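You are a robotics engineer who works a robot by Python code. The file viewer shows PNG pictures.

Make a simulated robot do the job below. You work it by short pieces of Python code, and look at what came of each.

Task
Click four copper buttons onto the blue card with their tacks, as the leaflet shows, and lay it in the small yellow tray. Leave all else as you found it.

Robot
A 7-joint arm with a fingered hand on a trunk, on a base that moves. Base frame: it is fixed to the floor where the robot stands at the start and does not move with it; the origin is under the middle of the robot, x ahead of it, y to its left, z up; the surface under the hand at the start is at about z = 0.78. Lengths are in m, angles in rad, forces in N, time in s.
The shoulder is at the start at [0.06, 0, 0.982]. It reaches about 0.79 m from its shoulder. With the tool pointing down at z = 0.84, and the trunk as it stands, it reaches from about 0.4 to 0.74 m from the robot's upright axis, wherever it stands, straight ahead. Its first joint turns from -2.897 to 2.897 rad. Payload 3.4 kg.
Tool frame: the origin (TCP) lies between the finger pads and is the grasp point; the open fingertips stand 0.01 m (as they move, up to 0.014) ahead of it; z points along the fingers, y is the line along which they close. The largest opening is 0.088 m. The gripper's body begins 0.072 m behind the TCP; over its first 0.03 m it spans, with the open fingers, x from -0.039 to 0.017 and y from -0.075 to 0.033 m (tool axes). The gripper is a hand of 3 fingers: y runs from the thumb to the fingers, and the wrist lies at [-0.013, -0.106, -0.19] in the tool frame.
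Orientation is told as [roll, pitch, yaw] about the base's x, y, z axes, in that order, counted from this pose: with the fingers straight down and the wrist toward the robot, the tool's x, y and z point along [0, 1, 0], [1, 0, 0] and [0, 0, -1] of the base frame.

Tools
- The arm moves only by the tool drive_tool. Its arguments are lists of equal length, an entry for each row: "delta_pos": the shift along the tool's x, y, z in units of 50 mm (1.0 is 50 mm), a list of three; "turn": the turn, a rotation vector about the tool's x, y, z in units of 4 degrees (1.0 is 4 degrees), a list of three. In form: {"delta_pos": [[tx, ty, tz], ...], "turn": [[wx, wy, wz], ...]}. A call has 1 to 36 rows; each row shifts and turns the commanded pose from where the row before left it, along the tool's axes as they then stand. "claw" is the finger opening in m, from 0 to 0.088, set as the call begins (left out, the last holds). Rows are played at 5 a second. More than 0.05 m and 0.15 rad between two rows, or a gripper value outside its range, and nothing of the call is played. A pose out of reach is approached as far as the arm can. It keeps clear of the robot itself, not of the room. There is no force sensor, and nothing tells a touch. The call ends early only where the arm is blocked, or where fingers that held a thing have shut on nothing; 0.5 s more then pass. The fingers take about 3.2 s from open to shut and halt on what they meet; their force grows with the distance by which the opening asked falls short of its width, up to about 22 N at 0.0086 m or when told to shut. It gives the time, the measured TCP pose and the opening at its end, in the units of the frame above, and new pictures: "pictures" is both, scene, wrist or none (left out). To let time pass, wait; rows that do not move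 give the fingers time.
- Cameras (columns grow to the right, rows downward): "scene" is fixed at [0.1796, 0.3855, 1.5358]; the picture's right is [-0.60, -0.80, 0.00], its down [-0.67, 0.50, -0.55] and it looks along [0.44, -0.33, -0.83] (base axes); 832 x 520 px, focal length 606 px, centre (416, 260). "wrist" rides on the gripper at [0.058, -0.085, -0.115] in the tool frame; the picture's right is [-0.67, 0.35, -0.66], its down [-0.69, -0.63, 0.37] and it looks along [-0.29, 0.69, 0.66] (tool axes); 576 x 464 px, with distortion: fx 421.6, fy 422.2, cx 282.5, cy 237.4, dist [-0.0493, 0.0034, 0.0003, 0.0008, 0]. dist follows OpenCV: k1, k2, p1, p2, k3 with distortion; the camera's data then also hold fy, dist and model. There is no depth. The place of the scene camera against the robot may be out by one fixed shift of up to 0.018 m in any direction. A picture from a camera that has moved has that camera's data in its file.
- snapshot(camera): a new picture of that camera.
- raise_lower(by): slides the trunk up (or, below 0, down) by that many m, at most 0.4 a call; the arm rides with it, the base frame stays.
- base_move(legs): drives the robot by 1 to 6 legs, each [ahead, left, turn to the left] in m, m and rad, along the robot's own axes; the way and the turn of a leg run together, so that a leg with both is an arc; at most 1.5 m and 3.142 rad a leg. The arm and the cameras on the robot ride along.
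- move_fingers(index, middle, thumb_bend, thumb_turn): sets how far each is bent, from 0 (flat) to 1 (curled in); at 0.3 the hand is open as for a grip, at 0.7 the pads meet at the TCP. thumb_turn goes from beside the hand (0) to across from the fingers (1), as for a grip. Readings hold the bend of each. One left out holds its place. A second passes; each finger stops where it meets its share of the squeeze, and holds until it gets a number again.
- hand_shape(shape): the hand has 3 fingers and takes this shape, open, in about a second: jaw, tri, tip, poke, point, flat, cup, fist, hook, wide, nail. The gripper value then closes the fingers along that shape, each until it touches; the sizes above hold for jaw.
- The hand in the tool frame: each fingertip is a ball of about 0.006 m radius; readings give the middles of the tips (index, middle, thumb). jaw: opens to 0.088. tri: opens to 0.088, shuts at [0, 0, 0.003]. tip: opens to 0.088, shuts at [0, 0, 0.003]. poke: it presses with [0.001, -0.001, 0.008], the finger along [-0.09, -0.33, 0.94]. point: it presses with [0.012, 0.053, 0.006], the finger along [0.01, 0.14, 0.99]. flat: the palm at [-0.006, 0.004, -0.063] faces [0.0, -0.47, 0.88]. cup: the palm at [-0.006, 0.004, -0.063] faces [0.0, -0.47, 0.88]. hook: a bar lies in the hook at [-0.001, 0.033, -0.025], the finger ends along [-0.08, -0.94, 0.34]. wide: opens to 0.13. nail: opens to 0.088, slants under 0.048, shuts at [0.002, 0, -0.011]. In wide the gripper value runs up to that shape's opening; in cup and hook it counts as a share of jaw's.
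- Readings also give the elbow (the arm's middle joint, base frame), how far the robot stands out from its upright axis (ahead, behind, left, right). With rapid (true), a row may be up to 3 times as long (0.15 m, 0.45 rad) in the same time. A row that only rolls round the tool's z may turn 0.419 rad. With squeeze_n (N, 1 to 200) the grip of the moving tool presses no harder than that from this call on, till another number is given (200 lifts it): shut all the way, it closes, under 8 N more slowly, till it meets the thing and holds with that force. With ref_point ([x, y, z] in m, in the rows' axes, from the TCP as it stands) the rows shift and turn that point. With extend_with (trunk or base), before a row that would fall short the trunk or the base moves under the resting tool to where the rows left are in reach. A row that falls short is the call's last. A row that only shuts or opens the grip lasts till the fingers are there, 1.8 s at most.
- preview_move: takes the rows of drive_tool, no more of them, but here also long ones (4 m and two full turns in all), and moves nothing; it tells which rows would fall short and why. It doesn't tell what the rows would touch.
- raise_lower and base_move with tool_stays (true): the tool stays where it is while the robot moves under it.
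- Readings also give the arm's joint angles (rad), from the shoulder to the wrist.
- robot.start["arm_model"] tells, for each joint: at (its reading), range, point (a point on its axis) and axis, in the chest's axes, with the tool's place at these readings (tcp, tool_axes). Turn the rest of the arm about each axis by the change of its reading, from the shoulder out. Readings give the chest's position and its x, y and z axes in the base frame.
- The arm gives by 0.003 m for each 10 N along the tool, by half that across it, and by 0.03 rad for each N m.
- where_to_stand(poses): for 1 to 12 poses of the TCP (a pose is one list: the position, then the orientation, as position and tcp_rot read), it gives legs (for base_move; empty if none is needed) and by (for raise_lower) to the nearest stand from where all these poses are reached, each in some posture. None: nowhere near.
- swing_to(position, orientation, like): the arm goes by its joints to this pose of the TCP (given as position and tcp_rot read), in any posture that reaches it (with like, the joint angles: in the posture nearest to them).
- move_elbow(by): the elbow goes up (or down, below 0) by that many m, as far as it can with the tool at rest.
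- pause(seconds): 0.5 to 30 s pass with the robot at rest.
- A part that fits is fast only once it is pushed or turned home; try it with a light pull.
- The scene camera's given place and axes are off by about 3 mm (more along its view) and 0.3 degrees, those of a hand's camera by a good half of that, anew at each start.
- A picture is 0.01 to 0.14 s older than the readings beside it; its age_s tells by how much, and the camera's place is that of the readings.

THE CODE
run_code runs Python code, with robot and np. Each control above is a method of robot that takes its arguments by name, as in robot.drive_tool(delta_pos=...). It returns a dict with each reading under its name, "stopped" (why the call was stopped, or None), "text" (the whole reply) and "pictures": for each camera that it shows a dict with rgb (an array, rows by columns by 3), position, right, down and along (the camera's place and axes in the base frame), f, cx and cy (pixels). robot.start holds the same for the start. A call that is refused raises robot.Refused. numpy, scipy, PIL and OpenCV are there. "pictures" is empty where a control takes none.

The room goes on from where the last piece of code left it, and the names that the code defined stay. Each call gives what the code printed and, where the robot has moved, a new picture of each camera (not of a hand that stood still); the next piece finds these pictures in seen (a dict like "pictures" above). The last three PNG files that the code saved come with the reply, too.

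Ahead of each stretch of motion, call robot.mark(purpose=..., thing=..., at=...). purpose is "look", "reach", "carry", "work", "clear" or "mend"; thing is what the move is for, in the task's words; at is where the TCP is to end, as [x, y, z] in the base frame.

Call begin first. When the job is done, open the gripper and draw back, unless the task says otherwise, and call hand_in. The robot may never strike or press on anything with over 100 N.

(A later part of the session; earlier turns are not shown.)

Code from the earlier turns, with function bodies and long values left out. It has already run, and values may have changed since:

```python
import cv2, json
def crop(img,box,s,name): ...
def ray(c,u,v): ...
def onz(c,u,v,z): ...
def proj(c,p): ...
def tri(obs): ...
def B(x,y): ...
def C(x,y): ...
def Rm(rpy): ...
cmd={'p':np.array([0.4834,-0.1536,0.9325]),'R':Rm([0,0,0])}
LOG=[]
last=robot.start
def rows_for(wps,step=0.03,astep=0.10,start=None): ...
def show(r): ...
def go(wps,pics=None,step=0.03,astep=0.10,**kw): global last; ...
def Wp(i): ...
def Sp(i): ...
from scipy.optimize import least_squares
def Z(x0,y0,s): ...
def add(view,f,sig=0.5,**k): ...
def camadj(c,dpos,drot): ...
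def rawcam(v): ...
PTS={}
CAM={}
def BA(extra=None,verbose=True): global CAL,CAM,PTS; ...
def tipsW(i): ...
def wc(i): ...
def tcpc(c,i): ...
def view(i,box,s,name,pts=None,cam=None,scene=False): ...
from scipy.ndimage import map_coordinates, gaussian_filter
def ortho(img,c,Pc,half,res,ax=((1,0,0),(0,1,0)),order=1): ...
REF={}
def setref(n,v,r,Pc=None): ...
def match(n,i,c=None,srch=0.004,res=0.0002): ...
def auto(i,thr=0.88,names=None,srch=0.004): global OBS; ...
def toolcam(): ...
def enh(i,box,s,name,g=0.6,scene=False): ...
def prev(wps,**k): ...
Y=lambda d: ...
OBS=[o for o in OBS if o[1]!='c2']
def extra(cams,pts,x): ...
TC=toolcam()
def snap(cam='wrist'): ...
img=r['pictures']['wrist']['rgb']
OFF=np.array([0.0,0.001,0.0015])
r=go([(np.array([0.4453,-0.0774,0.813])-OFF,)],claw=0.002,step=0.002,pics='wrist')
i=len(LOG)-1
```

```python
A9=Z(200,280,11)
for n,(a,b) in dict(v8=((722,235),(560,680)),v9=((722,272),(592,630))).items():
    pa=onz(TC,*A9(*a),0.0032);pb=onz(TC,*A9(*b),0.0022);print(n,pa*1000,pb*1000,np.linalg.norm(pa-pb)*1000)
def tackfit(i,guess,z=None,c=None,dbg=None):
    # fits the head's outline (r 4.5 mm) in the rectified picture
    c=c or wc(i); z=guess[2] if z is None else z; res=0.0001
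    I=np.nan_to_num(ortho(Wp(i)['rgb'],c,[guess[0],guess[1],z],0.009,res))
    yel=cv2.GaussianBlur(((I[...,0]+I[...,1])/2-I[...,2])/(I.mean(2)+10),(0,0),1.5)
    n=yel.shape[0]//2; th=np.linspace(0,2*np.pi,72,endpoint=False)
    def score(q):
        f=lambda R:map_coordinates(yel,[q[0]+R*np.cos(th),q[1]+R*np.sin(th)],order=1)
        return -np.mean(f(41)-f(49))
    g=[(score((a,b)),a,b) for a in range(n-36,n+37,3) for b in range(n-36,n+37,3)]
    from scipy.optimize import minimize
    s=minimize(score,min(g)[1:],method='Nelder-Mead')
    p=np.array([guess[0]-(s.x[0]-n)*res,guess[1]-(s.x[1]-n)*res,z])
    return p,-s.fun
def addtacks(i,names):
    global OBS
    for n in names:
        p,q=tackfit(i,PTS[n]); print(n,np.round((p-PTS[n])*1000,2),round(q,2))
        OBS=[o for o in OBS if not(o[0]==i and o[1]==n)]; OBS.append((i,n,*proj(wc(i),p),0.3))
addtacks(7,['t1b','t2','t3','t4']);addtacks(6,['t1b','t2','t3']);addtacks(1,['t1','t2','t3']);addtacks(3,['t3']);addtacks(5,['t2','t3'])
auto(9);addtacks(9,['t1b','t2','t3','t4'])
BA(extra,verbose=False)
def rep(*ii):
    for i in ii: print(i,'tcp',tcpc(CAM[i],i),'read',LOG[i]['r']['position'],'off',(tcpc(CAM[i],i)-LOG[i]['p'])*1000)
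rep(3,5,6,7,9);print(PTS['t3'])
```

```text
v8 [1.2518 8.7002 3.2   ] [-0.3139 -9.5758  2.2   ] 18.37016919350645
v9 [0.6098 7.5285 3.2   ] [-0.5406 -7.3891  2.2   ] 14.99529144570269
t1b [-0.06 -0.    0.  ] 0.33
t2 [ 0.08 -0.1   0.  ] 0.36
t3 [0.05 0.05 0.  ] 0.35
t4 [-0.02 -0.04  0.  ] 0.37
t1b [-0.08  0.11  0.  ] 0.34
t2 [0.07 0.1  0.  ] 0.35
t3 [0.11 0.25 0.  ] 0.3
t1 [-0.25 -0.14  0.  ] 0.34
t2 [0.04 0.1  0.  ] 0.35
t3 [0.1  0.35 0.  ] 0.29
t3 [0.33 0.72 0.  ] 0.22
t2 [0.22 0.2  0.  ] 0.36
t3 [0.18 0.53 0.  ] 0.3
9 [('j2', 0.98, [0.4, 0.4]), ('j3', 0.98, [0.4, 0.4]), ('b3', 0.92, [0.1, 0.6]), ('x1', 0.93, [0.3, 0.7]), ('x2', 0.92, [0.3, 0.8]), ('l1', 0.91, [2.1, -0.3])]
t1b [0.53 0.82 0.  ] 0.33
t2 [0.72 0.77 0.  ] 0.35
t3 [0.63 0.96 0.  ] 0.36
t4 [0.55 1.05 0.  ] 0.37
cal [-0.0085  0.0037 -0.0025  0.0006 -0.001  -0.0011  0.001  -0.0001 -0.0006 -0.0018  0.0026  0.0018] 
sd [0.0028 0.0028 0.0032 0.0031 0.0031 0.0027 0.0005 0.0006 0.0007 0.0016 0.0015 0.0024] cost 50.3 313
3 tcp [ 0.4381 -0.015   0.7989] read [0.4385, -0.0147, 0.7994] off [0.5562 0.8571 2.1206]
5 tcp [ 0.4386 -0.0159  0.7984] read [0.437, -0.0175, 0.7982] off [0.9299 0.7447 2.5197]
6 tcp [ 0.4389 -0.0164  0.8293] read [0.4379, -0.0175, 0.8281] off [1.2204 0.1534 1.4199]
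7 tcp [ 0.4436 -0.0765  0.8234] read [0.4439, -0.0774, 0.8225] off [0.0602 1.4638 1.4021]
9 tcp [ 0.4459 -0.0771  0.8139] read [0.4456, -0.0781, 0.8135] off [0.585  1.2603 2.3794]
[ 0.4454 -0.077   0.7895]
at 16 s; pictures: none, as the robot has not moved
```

```python
r=go([(cmd['p']+[-0.0005,0.0001,-0.002],)],claw=0.0012,step=0.0006,pics='wrist')
i=len(LOG)-1
crop(Wp(i)['rgb'],(200,280,300,370),11,'b.png')
```

```text
# 10 t 16.9 stop None pos [0.4455, -0.078, 0.8095] rot [-0.001, 0.0, 0.78] open 0.0001 cmd [ 0.4448 -0.0783  0.8095] 
  tips [[0.0005, 0.0042, 0.003], [-0.0065, -0.0029, -0.0429], [-0.0001, -0.0039, 0.0027]] bend [0.69, 0.95, 0.7, 1.0]
at 17 s; pictures: scene, wrist, b.png
```

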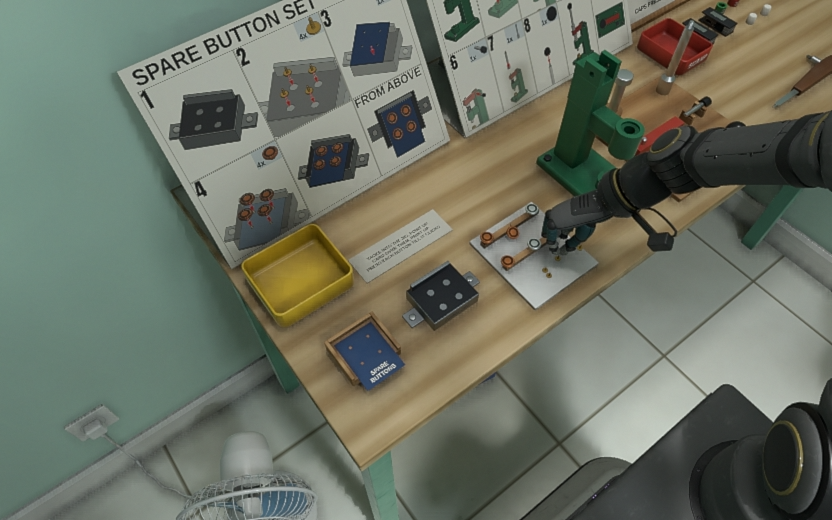

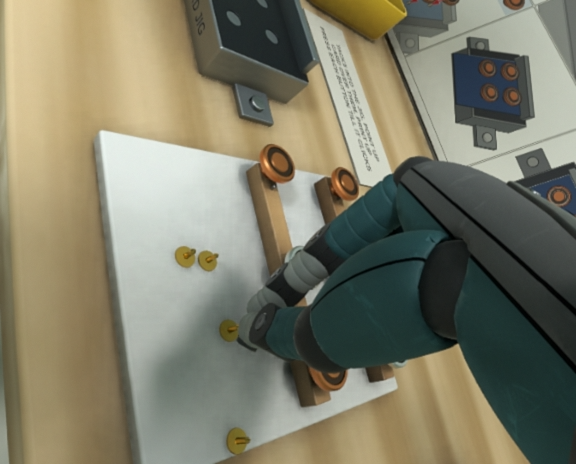

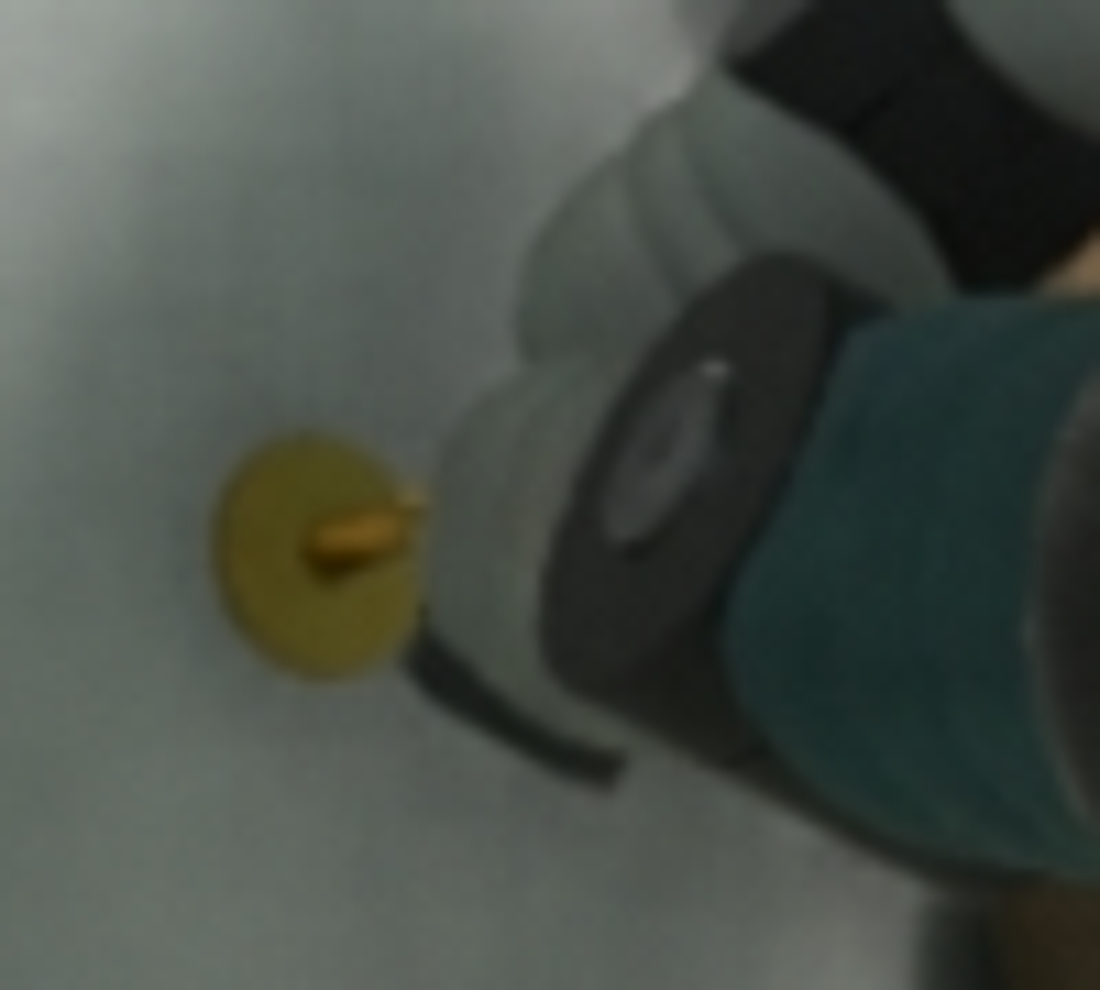

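```python
def loc(i,tacks=(),thr=0.88,srch=0.004,names=None,quiet=True):
    # the camera's place from known landmarks
    CAM.pop(i,None); c0=wc(i); ob=[]
    for n in (names or REF):
        if n not in PTS: continue
        m=match(n,i,c0,srch=srch)
        if m and m[1]>thr: ob.append((n,m[0]))
    for n in tacks:
        p,q=tackfit(i,PTS[n],c=c0)
        if q>0.2: ob.append((n,proj(c0,p)))
    Pn=np.array([PTS[n] for n,_ in ob]).reshape(-1,3);U=np.array([u for _,u in ob]).reshape(-1,2)
    f=lambda e:np.concatenate([((proj(camadj(c0,e[:3],e[3:]),Pn)-U)/0.3).ravel(),e[:3]/0.0006,e[3:]/0.001])
    s=least_squares(f,np.zeros(6),x_scale=0.001,loss='soft_l1',f_scale=1.5)
    CAM[i]=camadj(c0,s.x[:3],s.x[3:]); t=tcpc(CAM[i],i)
    print('loc',i,[n for n,_ in ob],'rms',np.round(np.sqrt(np.mean(s.fun[:-6]**2))*0.3,2) if ob else None,'tcp',t,'off',np.round((t-LOG[i]['p'])*1000,2))
    return t
t=loc(10,['t1b','t2','t3','t4'])
d=np.array([0.4454,-0.077,0.7982])-t
r=go([(cmd['p']+[d[0],d[1],-0.002],None,0.001),(cmd['p']+d,None,0.003)],claw=0.009,pics='wrist')
i=len(LOG)-1
t=loc(i,['t1b','t2','t4'])
p,q=tackfit(i,PTS['t3']);print(p,q,'in tool',cmd['R'].T@(p-t)*1000)
view(i,(200,270,310,370),10,'b.png',[p,p+[0,0,0.006]])
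```

```text
loc 10 ['j2', 'j3', 'b3', 'x1', 'x2', 'l1', 't1b', 't2', 't3', 't4'] rms 0.5 tcp [ 0.446  -0.0773  0.8113] off [1.23 0.95 1.82]
# 11 t 19.2 stop None pos [0.4446, -0.0775, 0.7982] rot [-0.001, 0.0, 0.78] open 0.0089 cmd [ 0.4442 -0.078   0.7964] 
  tips [[0.0001, 0.0102, 0.0029], [-0.0067, -0.0028, -0.0413], [0.0003, -0.0107, 0.0018]] bend [0.66, 0.93, 0.66, 1.0]
loc 11 ['j2', 'x1', 'x2', 't1b', 't2', 't4'] rms 0.07 tcp [ 0.4456 -0.077   0.7994] off [1.47 0.96 3.  ]
[ 0.4455 -0.0772  0.7895] 0.19779235124588013 in tool [-0.044  -0.2909  9.9123]
at 19 s; pictures: scene, wrist, b.png
```

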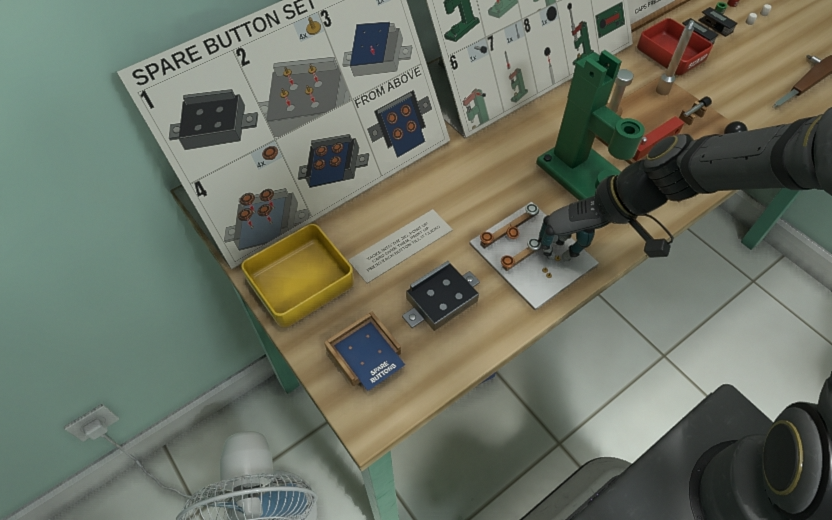

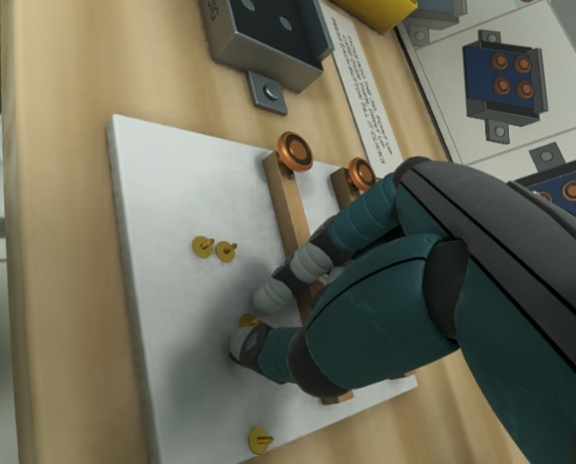

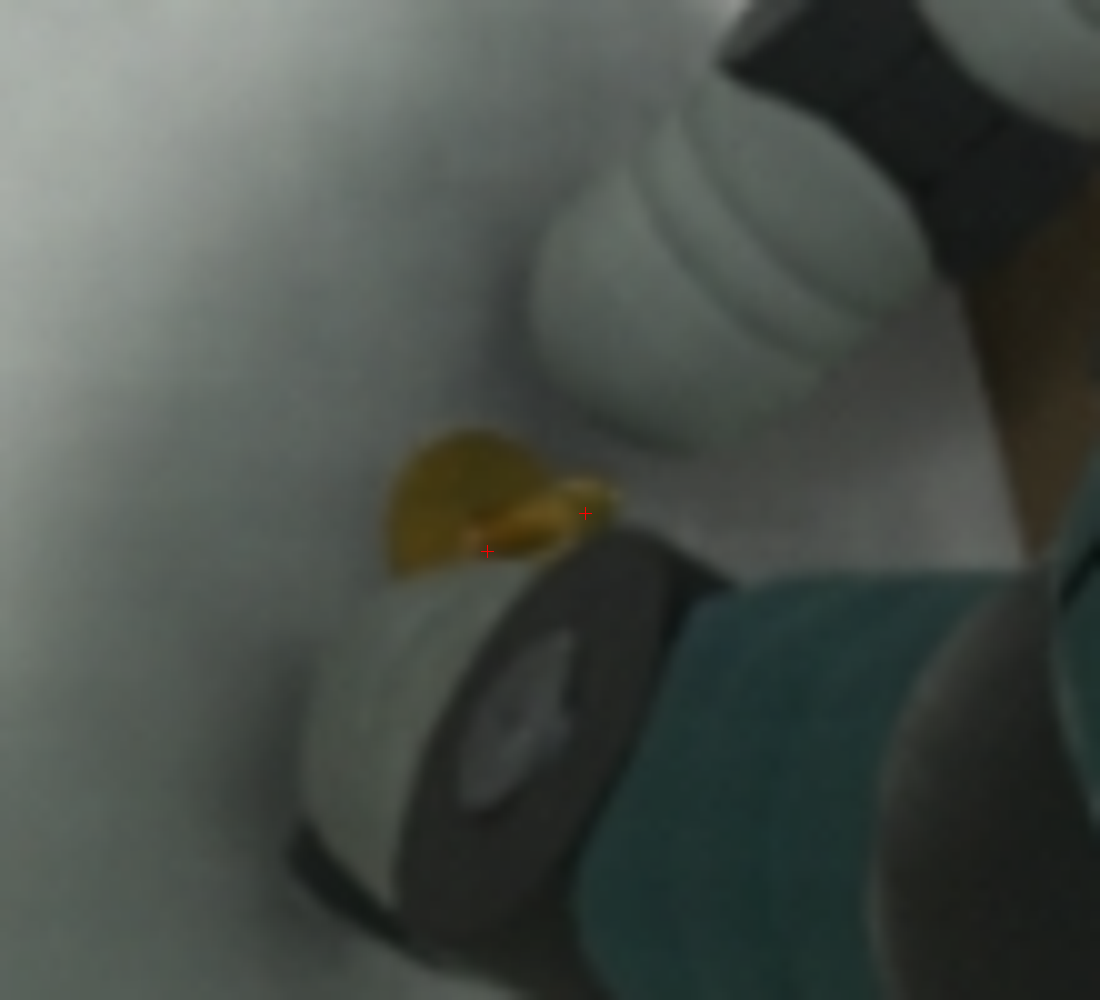

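```python
r=go([(cmd['p']+[0,0,-0.0013],)],pics='wrist')
i=len(LOG)-1
t=loc(i,['t1b','t2','t4'])
p=PTS['t3'];print('in tool',cmd['R'].T@(p-t)*1000)
view(i,(200,270,310,370),10,'b.png',[p,p+[0,0,0.006]])
def shift(i,j,box):
    a=Wp(i)['rgb'].astype(np.float32).mean(2);b=Wp(j)['rgb'].astype(np.float32).mean(2)
    T=a[box[1]:box[3],box[0]:box[2]];w=np.array([[1,0,box[0]],[0,1,box[1]]],np.float32)
    cc,w=cv2.findTransformECC(T,b,w,cv2.MOTION_TRANSLATION,(3,100,1e-5),None,3); return w[:,2]-box[:2],round(cc,3)
print('thumb',shift(11,12,(240,332,275,360)),'index',shift(11,12,(272,268,295,292)),'t4',shift(11,12,(240,420,280,460)))
```

```text
# 12 t 19.7 stop None pos [0.4443, -0.0778, 0.7981] rot [-0.002, -0.002, 0.78] open 0.0092 cmd [ 0.4442 -0.078   0.7951] 
  tips [[0.0001, 0.0102, 0.0029], [-0.0067, -0.0028, -0.0413], [0.0003, -0.0107, 0.0018]] bend [0.65, 0.93, 0.66, 1.0]
loc 12 ['j2', 'x1', 'x2', 't1b', 't2', 't4'] rms 0.11 tcp [ 0.4452 -0.0772  0.7992] off [0.99 0.73 4.08]
in tool [-0.0418  0.3213  9.6934]
thumb (array([ 0.1518, -0.022 ]), 0.994) index (array([ 0.497 , -0.5184]), 0.998) t4 (array([ 0.8042, -1.1143]), 0.991)
at 20 s; pictures: scene, wrist, b.png
```

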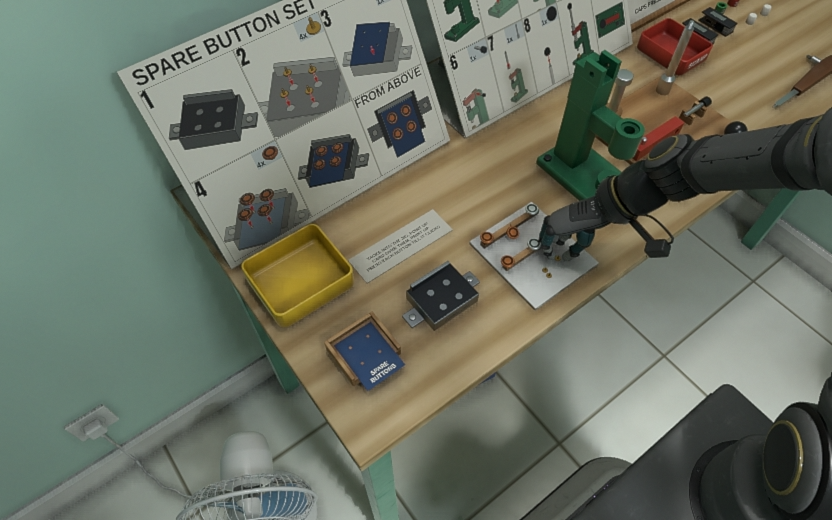

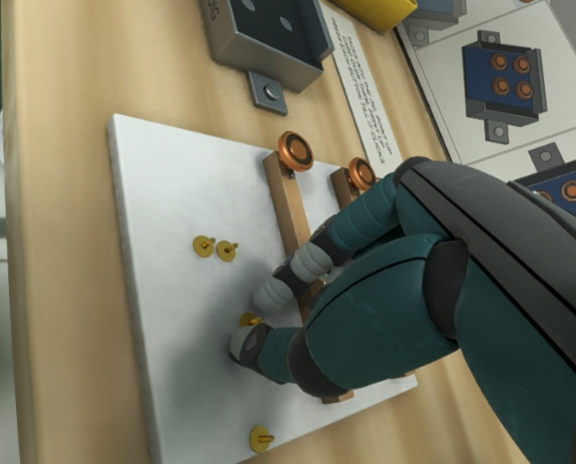

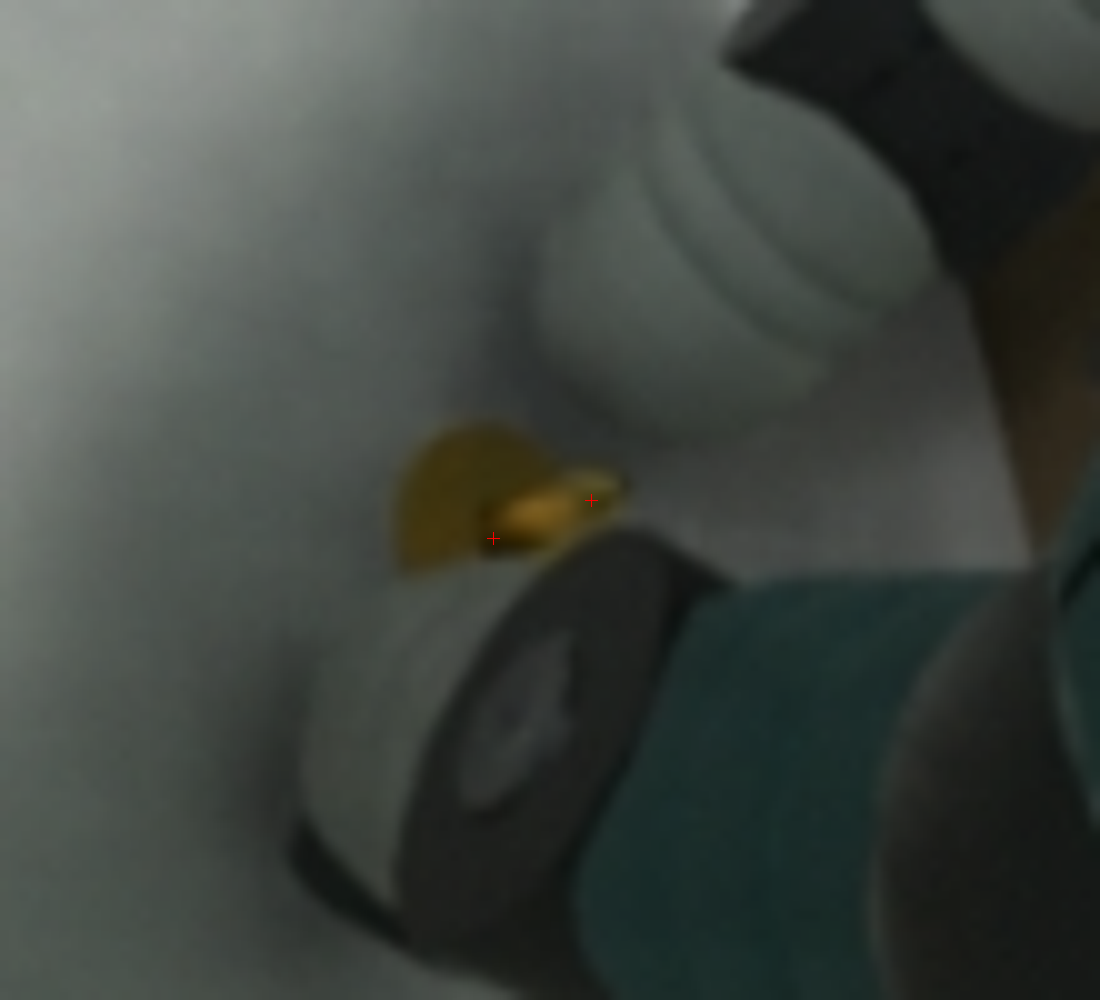

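```python
robot.mark(purpose='reach',thing='tack',at=[0.4454,-0.077,0.7997])
r=go([(cmd['p']+[-0.0003,0.0002,0.0028],),(cmd['p']+[-0.0003,0.0002,0.0028],)],claw=0.002,pics='wrist')
i=len(LOG)-1
t=loc(i,['t1b','t2','t4'])
p=PTS['t3'];print('in tool',cmd['R'].T@(p-t)*1000)
view(i,(200,270,310,370),10,'b.png',[p,p+[0,0,0.006]])
```

```text
# 13 t 21.0 stop stopped in row 2: the held thing left the tool; the commanded pose is now the measured one pos [0.4431, -0.0779, 0.8] rot [-0.002, 0.0, 0.78] open 0.0034 cmd [ 0.4439 -0.0778  0.7979] 
  tips [[0.0008, 0.0069, 0.0025], [-0.008, -0.0035, -0.0407], [0.0002, -0.0062, 0.0025]] bend [0.68, 0.93, 0.69, 1.0]
time_s: 21.0
position: [0.4431, -0.0779, 0.8]
tcp_rot: [-0.002, 0.0, 0.78]
opening: 0.0034
shape: tip
bend: [0.68, 0.93, 0.69, 1.0]
fingertips: [[0.0008, 0.0069, 0.0025], [-0.008, -0.0035, -0.0407], [0.0002, -0.0062, 0.0025]]
joint angles: [0.853, 0.436, 0.424, 2.054, 0.796, 0.63, -1.908]
elbow: [0.1624, -0.0919, 1.2051]
joints allow a turn about the tool's z of: [0.698, -2.793]
trunk travel left (down, up): [-0.455, 0.135]
robot x, y, heading: [-0.0032, -0.0063, 0.002]
stands out: [0.482, 0.245, 0.263, 0.236]
chest position: [-0.0004, -0.0009, 0.981]
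chest axes: [[1.0, 0.0, 0.0003], [0.0, 1.0, -0.0002], [-0.0003, 0.0002, 1.0]]
stopped in row 2: the held thing left the tool; the commanded pose is now the measured one
loc 13 ['j2', 'x1', 'x2', 't1b', 't2', 't4'] rms 0.07 tcp [ 0.4449 -0.0772  0.8   ] off [1.02 0.52 2.09]
in tool [-0.2267  0.5206 10.5108]
at 21 s; pictures: scene, wrist, b.png
```

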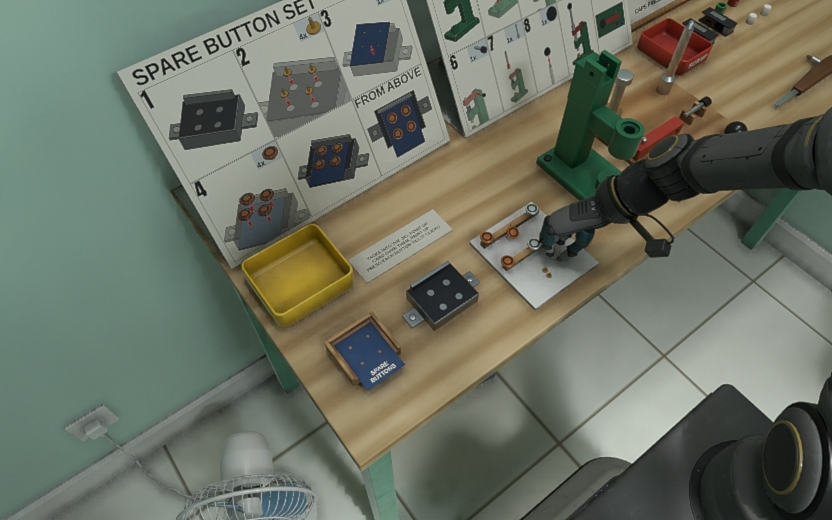

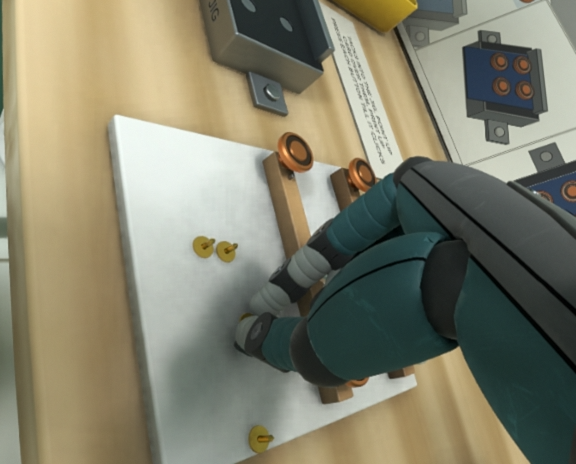

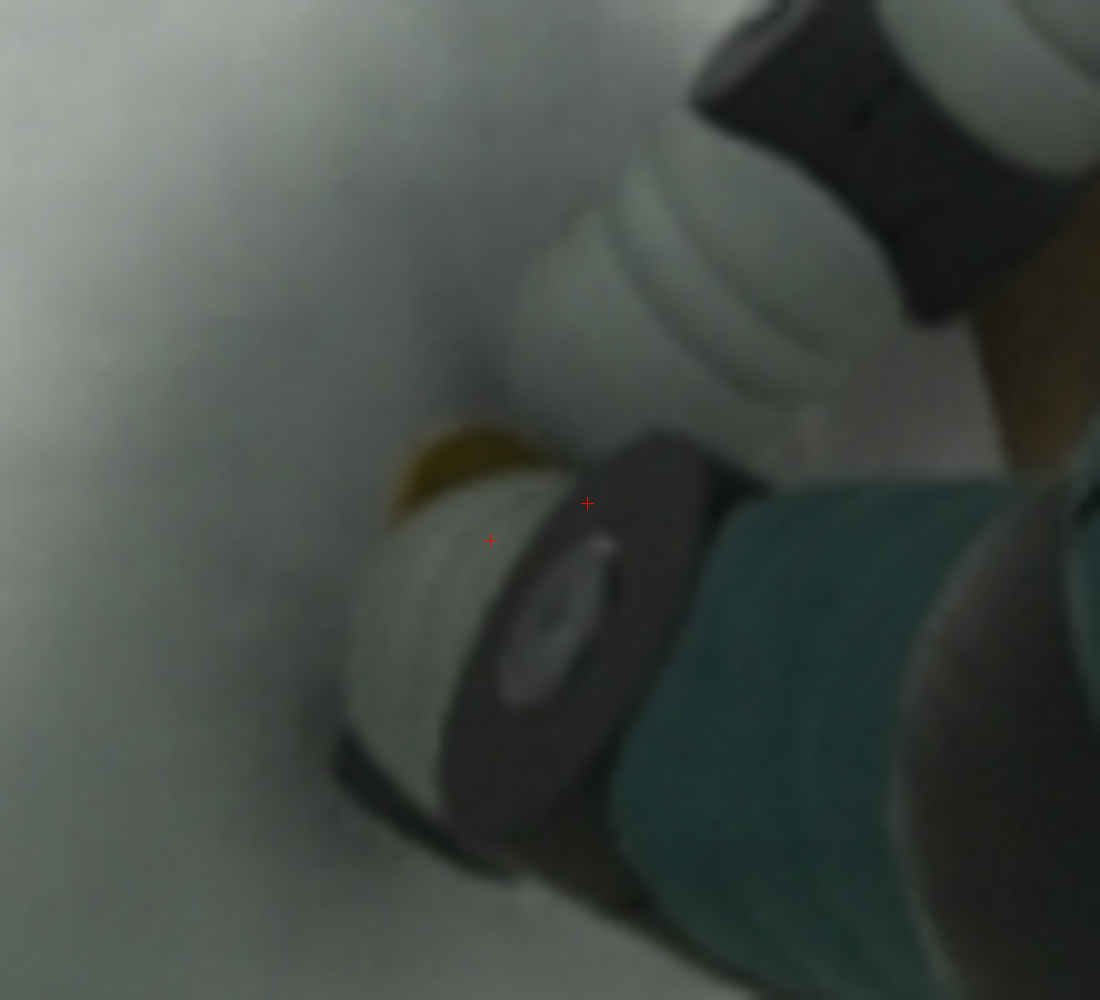

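```python
def logpic(r=None,both=False):
    global last
    r=dict(r or last); pics=dict(robot.snapshot(camera='wrist')['pictures'])
    if both: pics.update(robot.snapshot(camera='scene')['pictures'])
    r['pictures']=pics; last=r
    LOG.append(dict(r=r,p=cmd['p'].copy(),R=cmd['R'].copy())); print('#',len(LOG)-1,end=' ');show(r); return len(LOG)-1
r=robot.move_fingers(thumb_bend=0.71)
i=logpic(r,True)
t=loc(i,['t1b','t2','t4'])
print('thumb',shift(13,i,(245,322,280,350)),'index',shift(13,i,(270,272,293,298)),'t4',shift(13,i,(240,420,280,460)))
view(i,(200,270,310,370),10,'b.png',[p,p+[0,0,0.006]])
enh(i,(530,225,590,285),16,'c.png',scene=True)
```

```text
# 14 t 22.4 stop None pos [0.4431, -0.0779, 0.8] rot [-0.002, 0.0, 0.78] open 0.0 cmd [ 0.4439 -0.0778  0.7979] 
  tips [[0.0008, 0.0069, 0.0025], [-0.0085, -0.0026, -0.0394], [0.0002, -0.0062, 0.0025]] bend [0.68, 0.93, 0.69, 1.0]
loc 14 ['j2', 'x1', 'x2', 't1b', 't2', 't4'] rms 0.07 tcp [ 0.4449 -0.0772  0.8   ] off [1.03 0.53 2.09]
thumb (array([ 1.3002, -2.2848]), 0.985) index (array([-0.9764,  1.5747]), 0.996) t4 (array([-0.0657,  0.072 ]), 0.998)
at 22 s; pictures: scene, wrist, b.png, c.png
```

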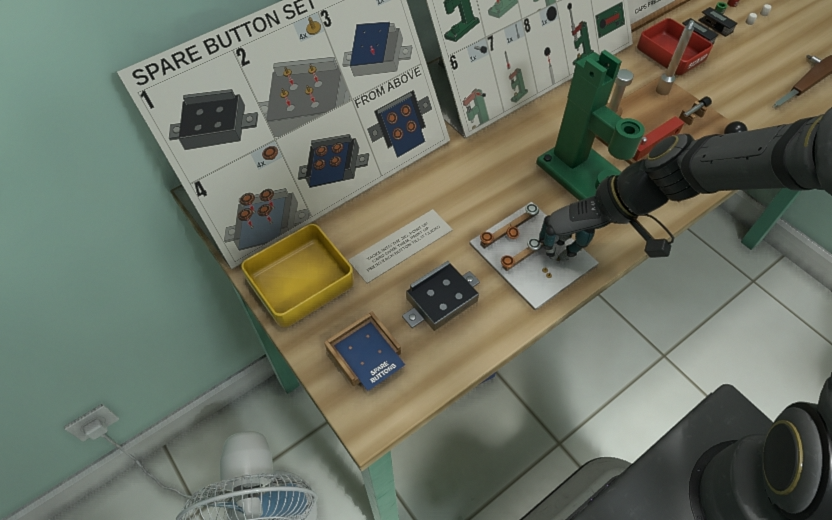

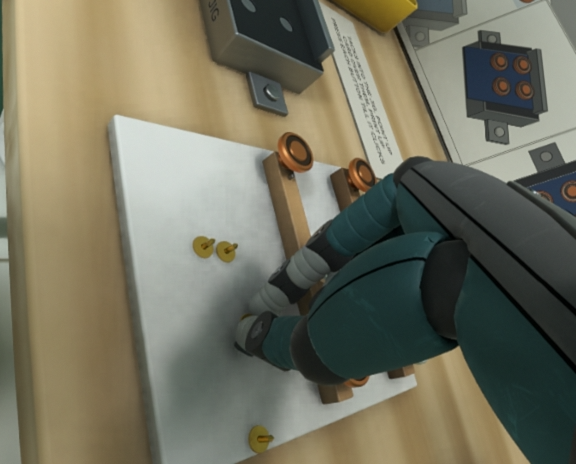

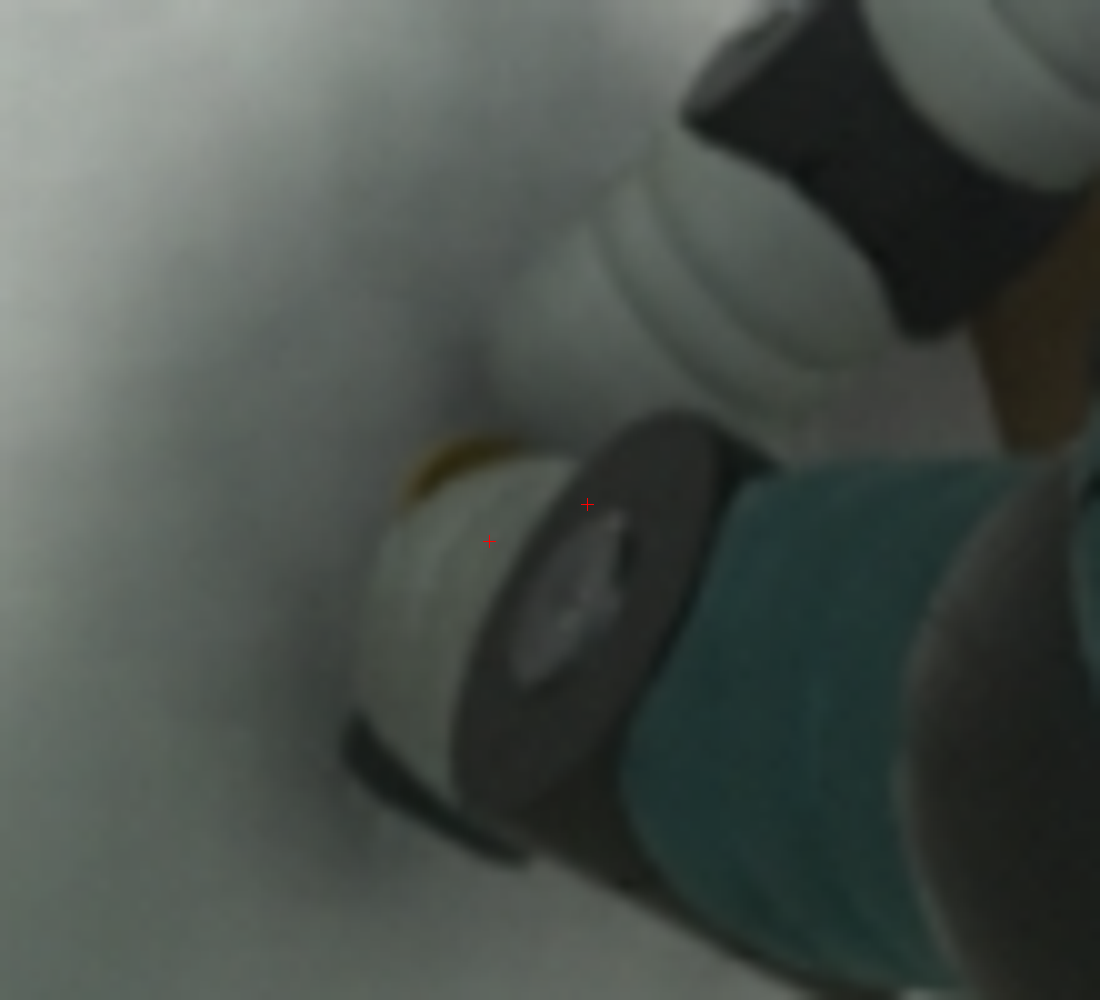

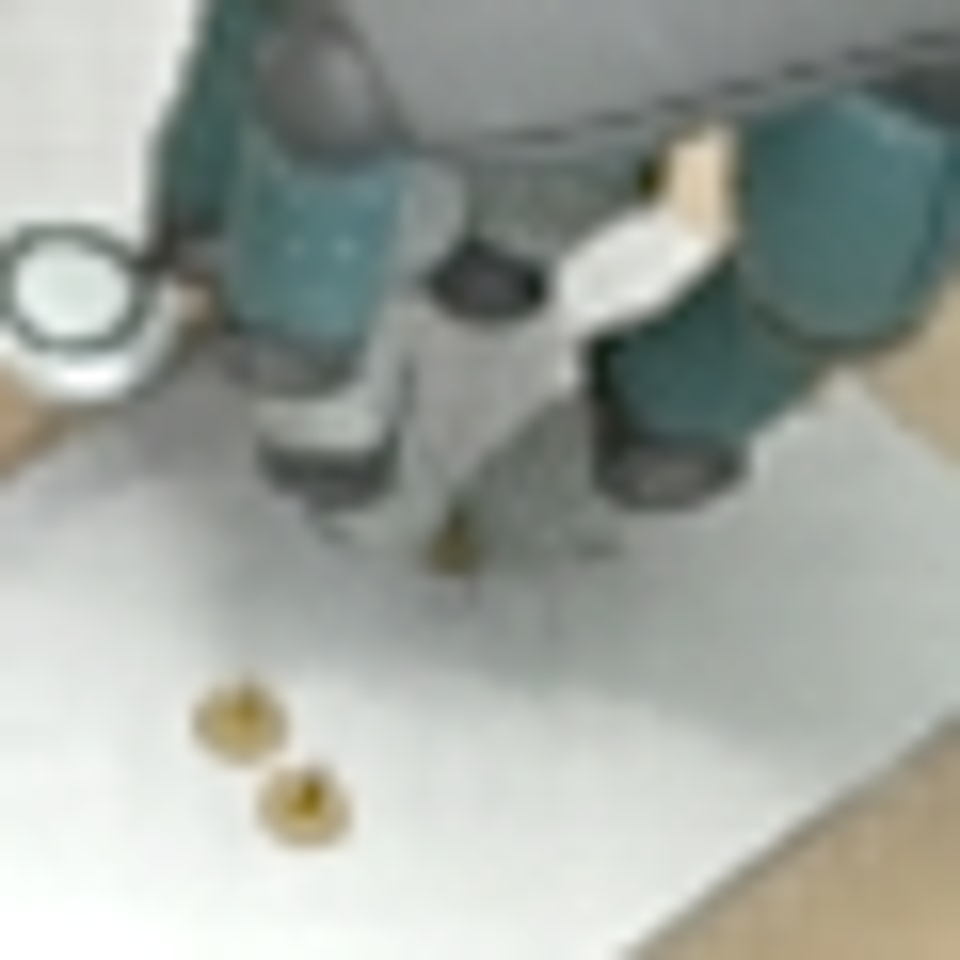

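```python
robot.mark(purpose='carry',thing='tack',at=[0.5055,0.1138,0.815])
r=go([(cmd['p']+[0,0,0.005],)],step=0.0025,pics='both')
i=len(LOG)-1
t=loc(i,['t1b','t2','t4'])
print('thumb',shift(14,i,(245,322,280,350)),'index',shift(14,i,(270,272,293,298)))
view(i,(200,270,310,370),10,'b.png',[p,p+[0,0,0.006]])
enh(i,(530,225,590,285),16,'c.png',scene=True)
```

```text
# 15 t 23.2 stop None pos [0.4448, -0.0782, 0.8025] rot [-0.002, 0.0, 0.782] open 0.0 cmd [ 0.4439 -0.0778  0.8029] 
  tips [[0.0008, 0.0069, 0.0025], [-0.0085, -0.0026, -0.0394], [-0.0005, -0.0063, 0.0029]] bend [0.68, 0.93, 0.7, 1.0]
loc 15 ['j2', 'b3', 'x1', 'x2', 't1b', 't2', 't4'] rms 0.15 tcp [ 0.4451 -0.0776  0.8046] off [1.26 0.19 1.77]
thumb (array([ 0.7798, -2.0865]), 0.985) index (array([0.1711, 0.0414]), 0.996)
at 23 s; pictures: scene, wrist, b.png, c.png
```

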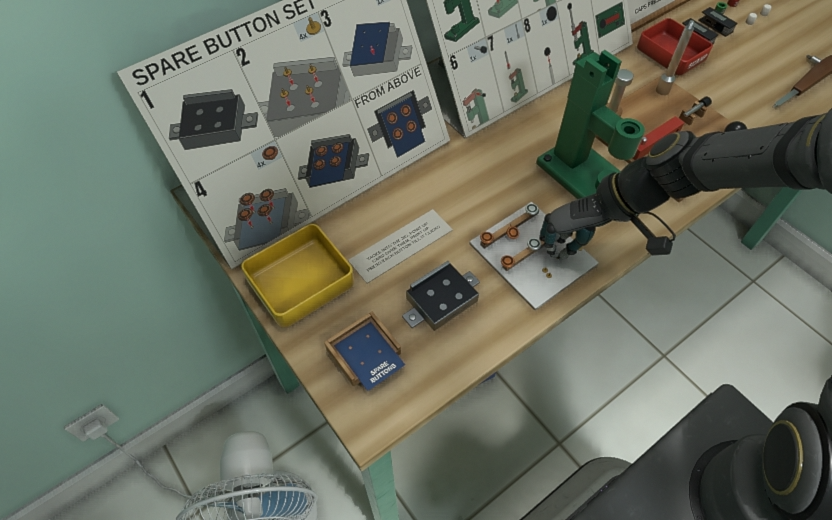

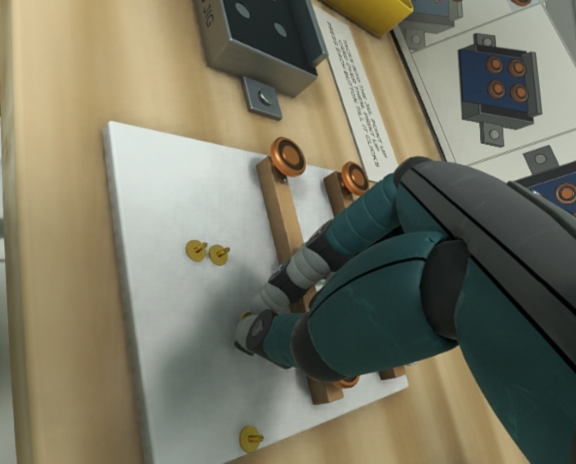

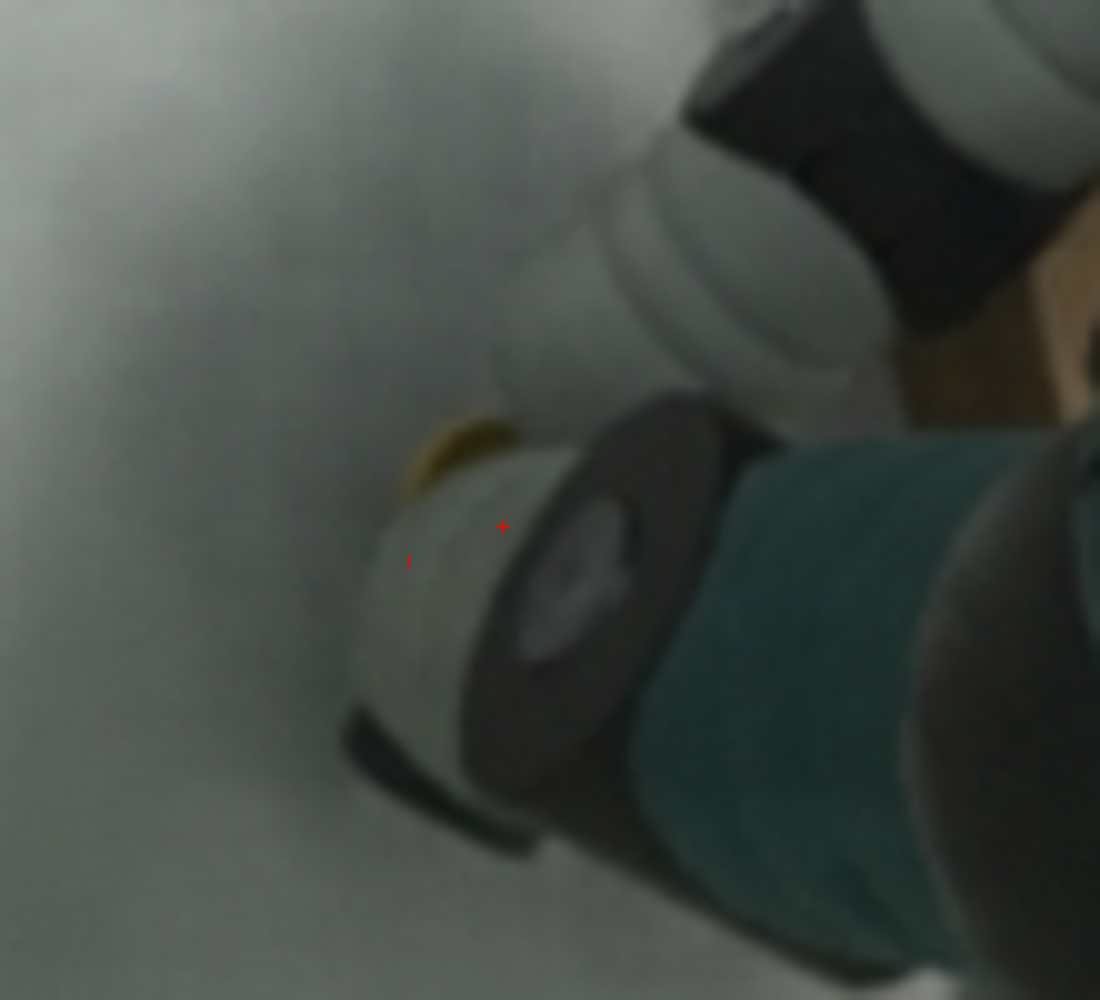

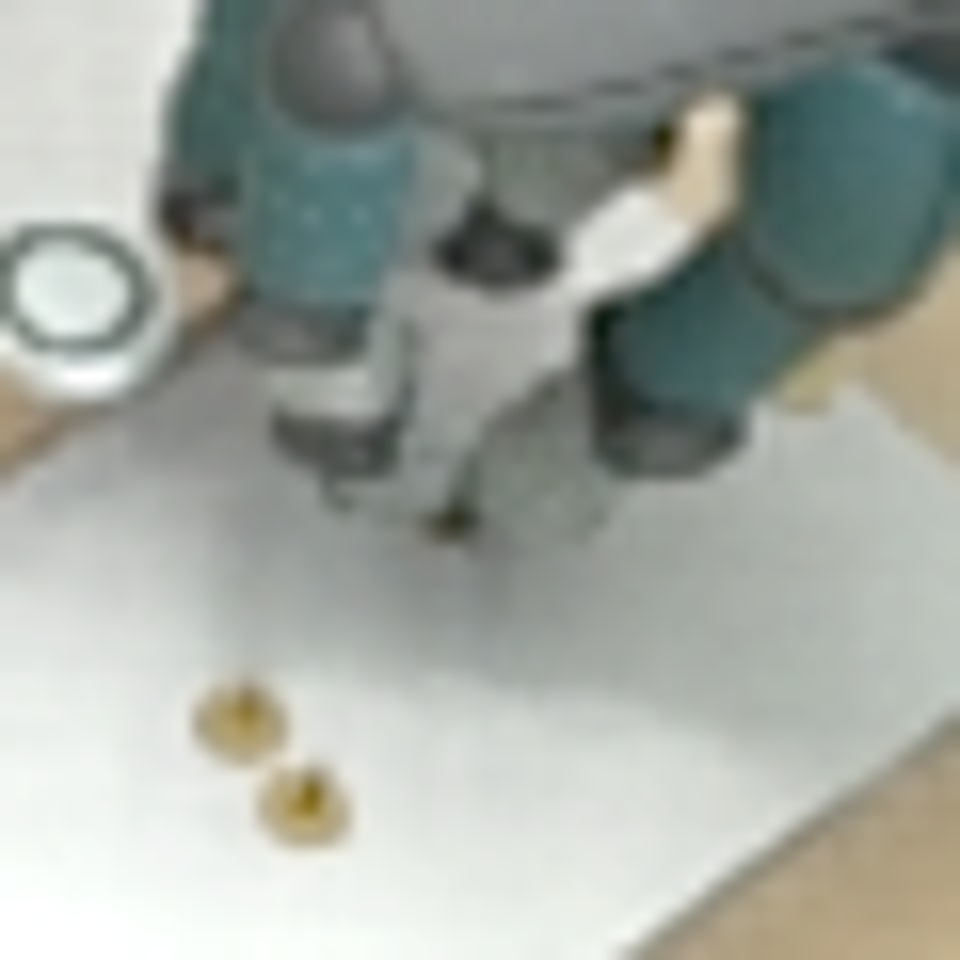

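```python
def held(i,t,dz=0.0105):
    R=LOG[i]['R'];p,q=tackfit(i,t+R@np.array([0,0.0007,dz]));return R.T@(p-t),q
for k in (13,14,15): print(k,held(k,tcpc(CAM[k],k)))
OFF=t-cmd['p']
J=PTS['j1']
r=go([(cmd['p']+[0,0,0.008],None,0.008),(cmd['p']+[-0.003,0.012,0.022],None,0.02),([0.445,0.02,0.83],None,0.03),([0.49,0.098,0.828],None,0.03),(np.array([J[0]-0.0006,J[1]-0.0006,0.820])-OFF,None,0.012)],pics='both')
i=len(LOG)-1
t=loc(i,srch=0.005);print(held(i,t))
view(i,(200,270,310,370),10,'b.png',[J])
view(i,(0,0,576,464),2,'a.png',list(PTS.values()))
enh(i,(400,255,470,325),14,'c.png',scene=True)
```

```text
13 (array([-0.0004,  0.0004,  0.0105]), np.float64(0.12415313720703125))
14 (array([-0.0007,  0.0004,  0.0105]), np.float64(0.07654670625925064))
15 (array([-0.0004,  0.0008,  0.0105]), np.float64(0.08306964486837387))
# 16 t 25.9 stop None pos [0.5047, 0.1135, 0.8186] rot [-0.001, 0.002, 0.782] open 0.0 cmd [0.5036 0.1133 0.8182] 
  tips [[0.0008, 0.0069, 0.0025], [-0.0085, -0.0026, -0.0394], [-0.0005, -0.0063, 0.0029]] bend [0.68, 0.93, 0.7, 1.0]
loc 16 ['j2', 'j3'] rms 0.12 tcp [0.5051 0.1141 0.8202] off [1.51 0.86 1.92]
(array([-0.0001,  0.0015,  0.0105]), np.float64(0.11792993545532227))
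at 26 s; pictures: scene, wrist, b.png, a.png, c.png
```

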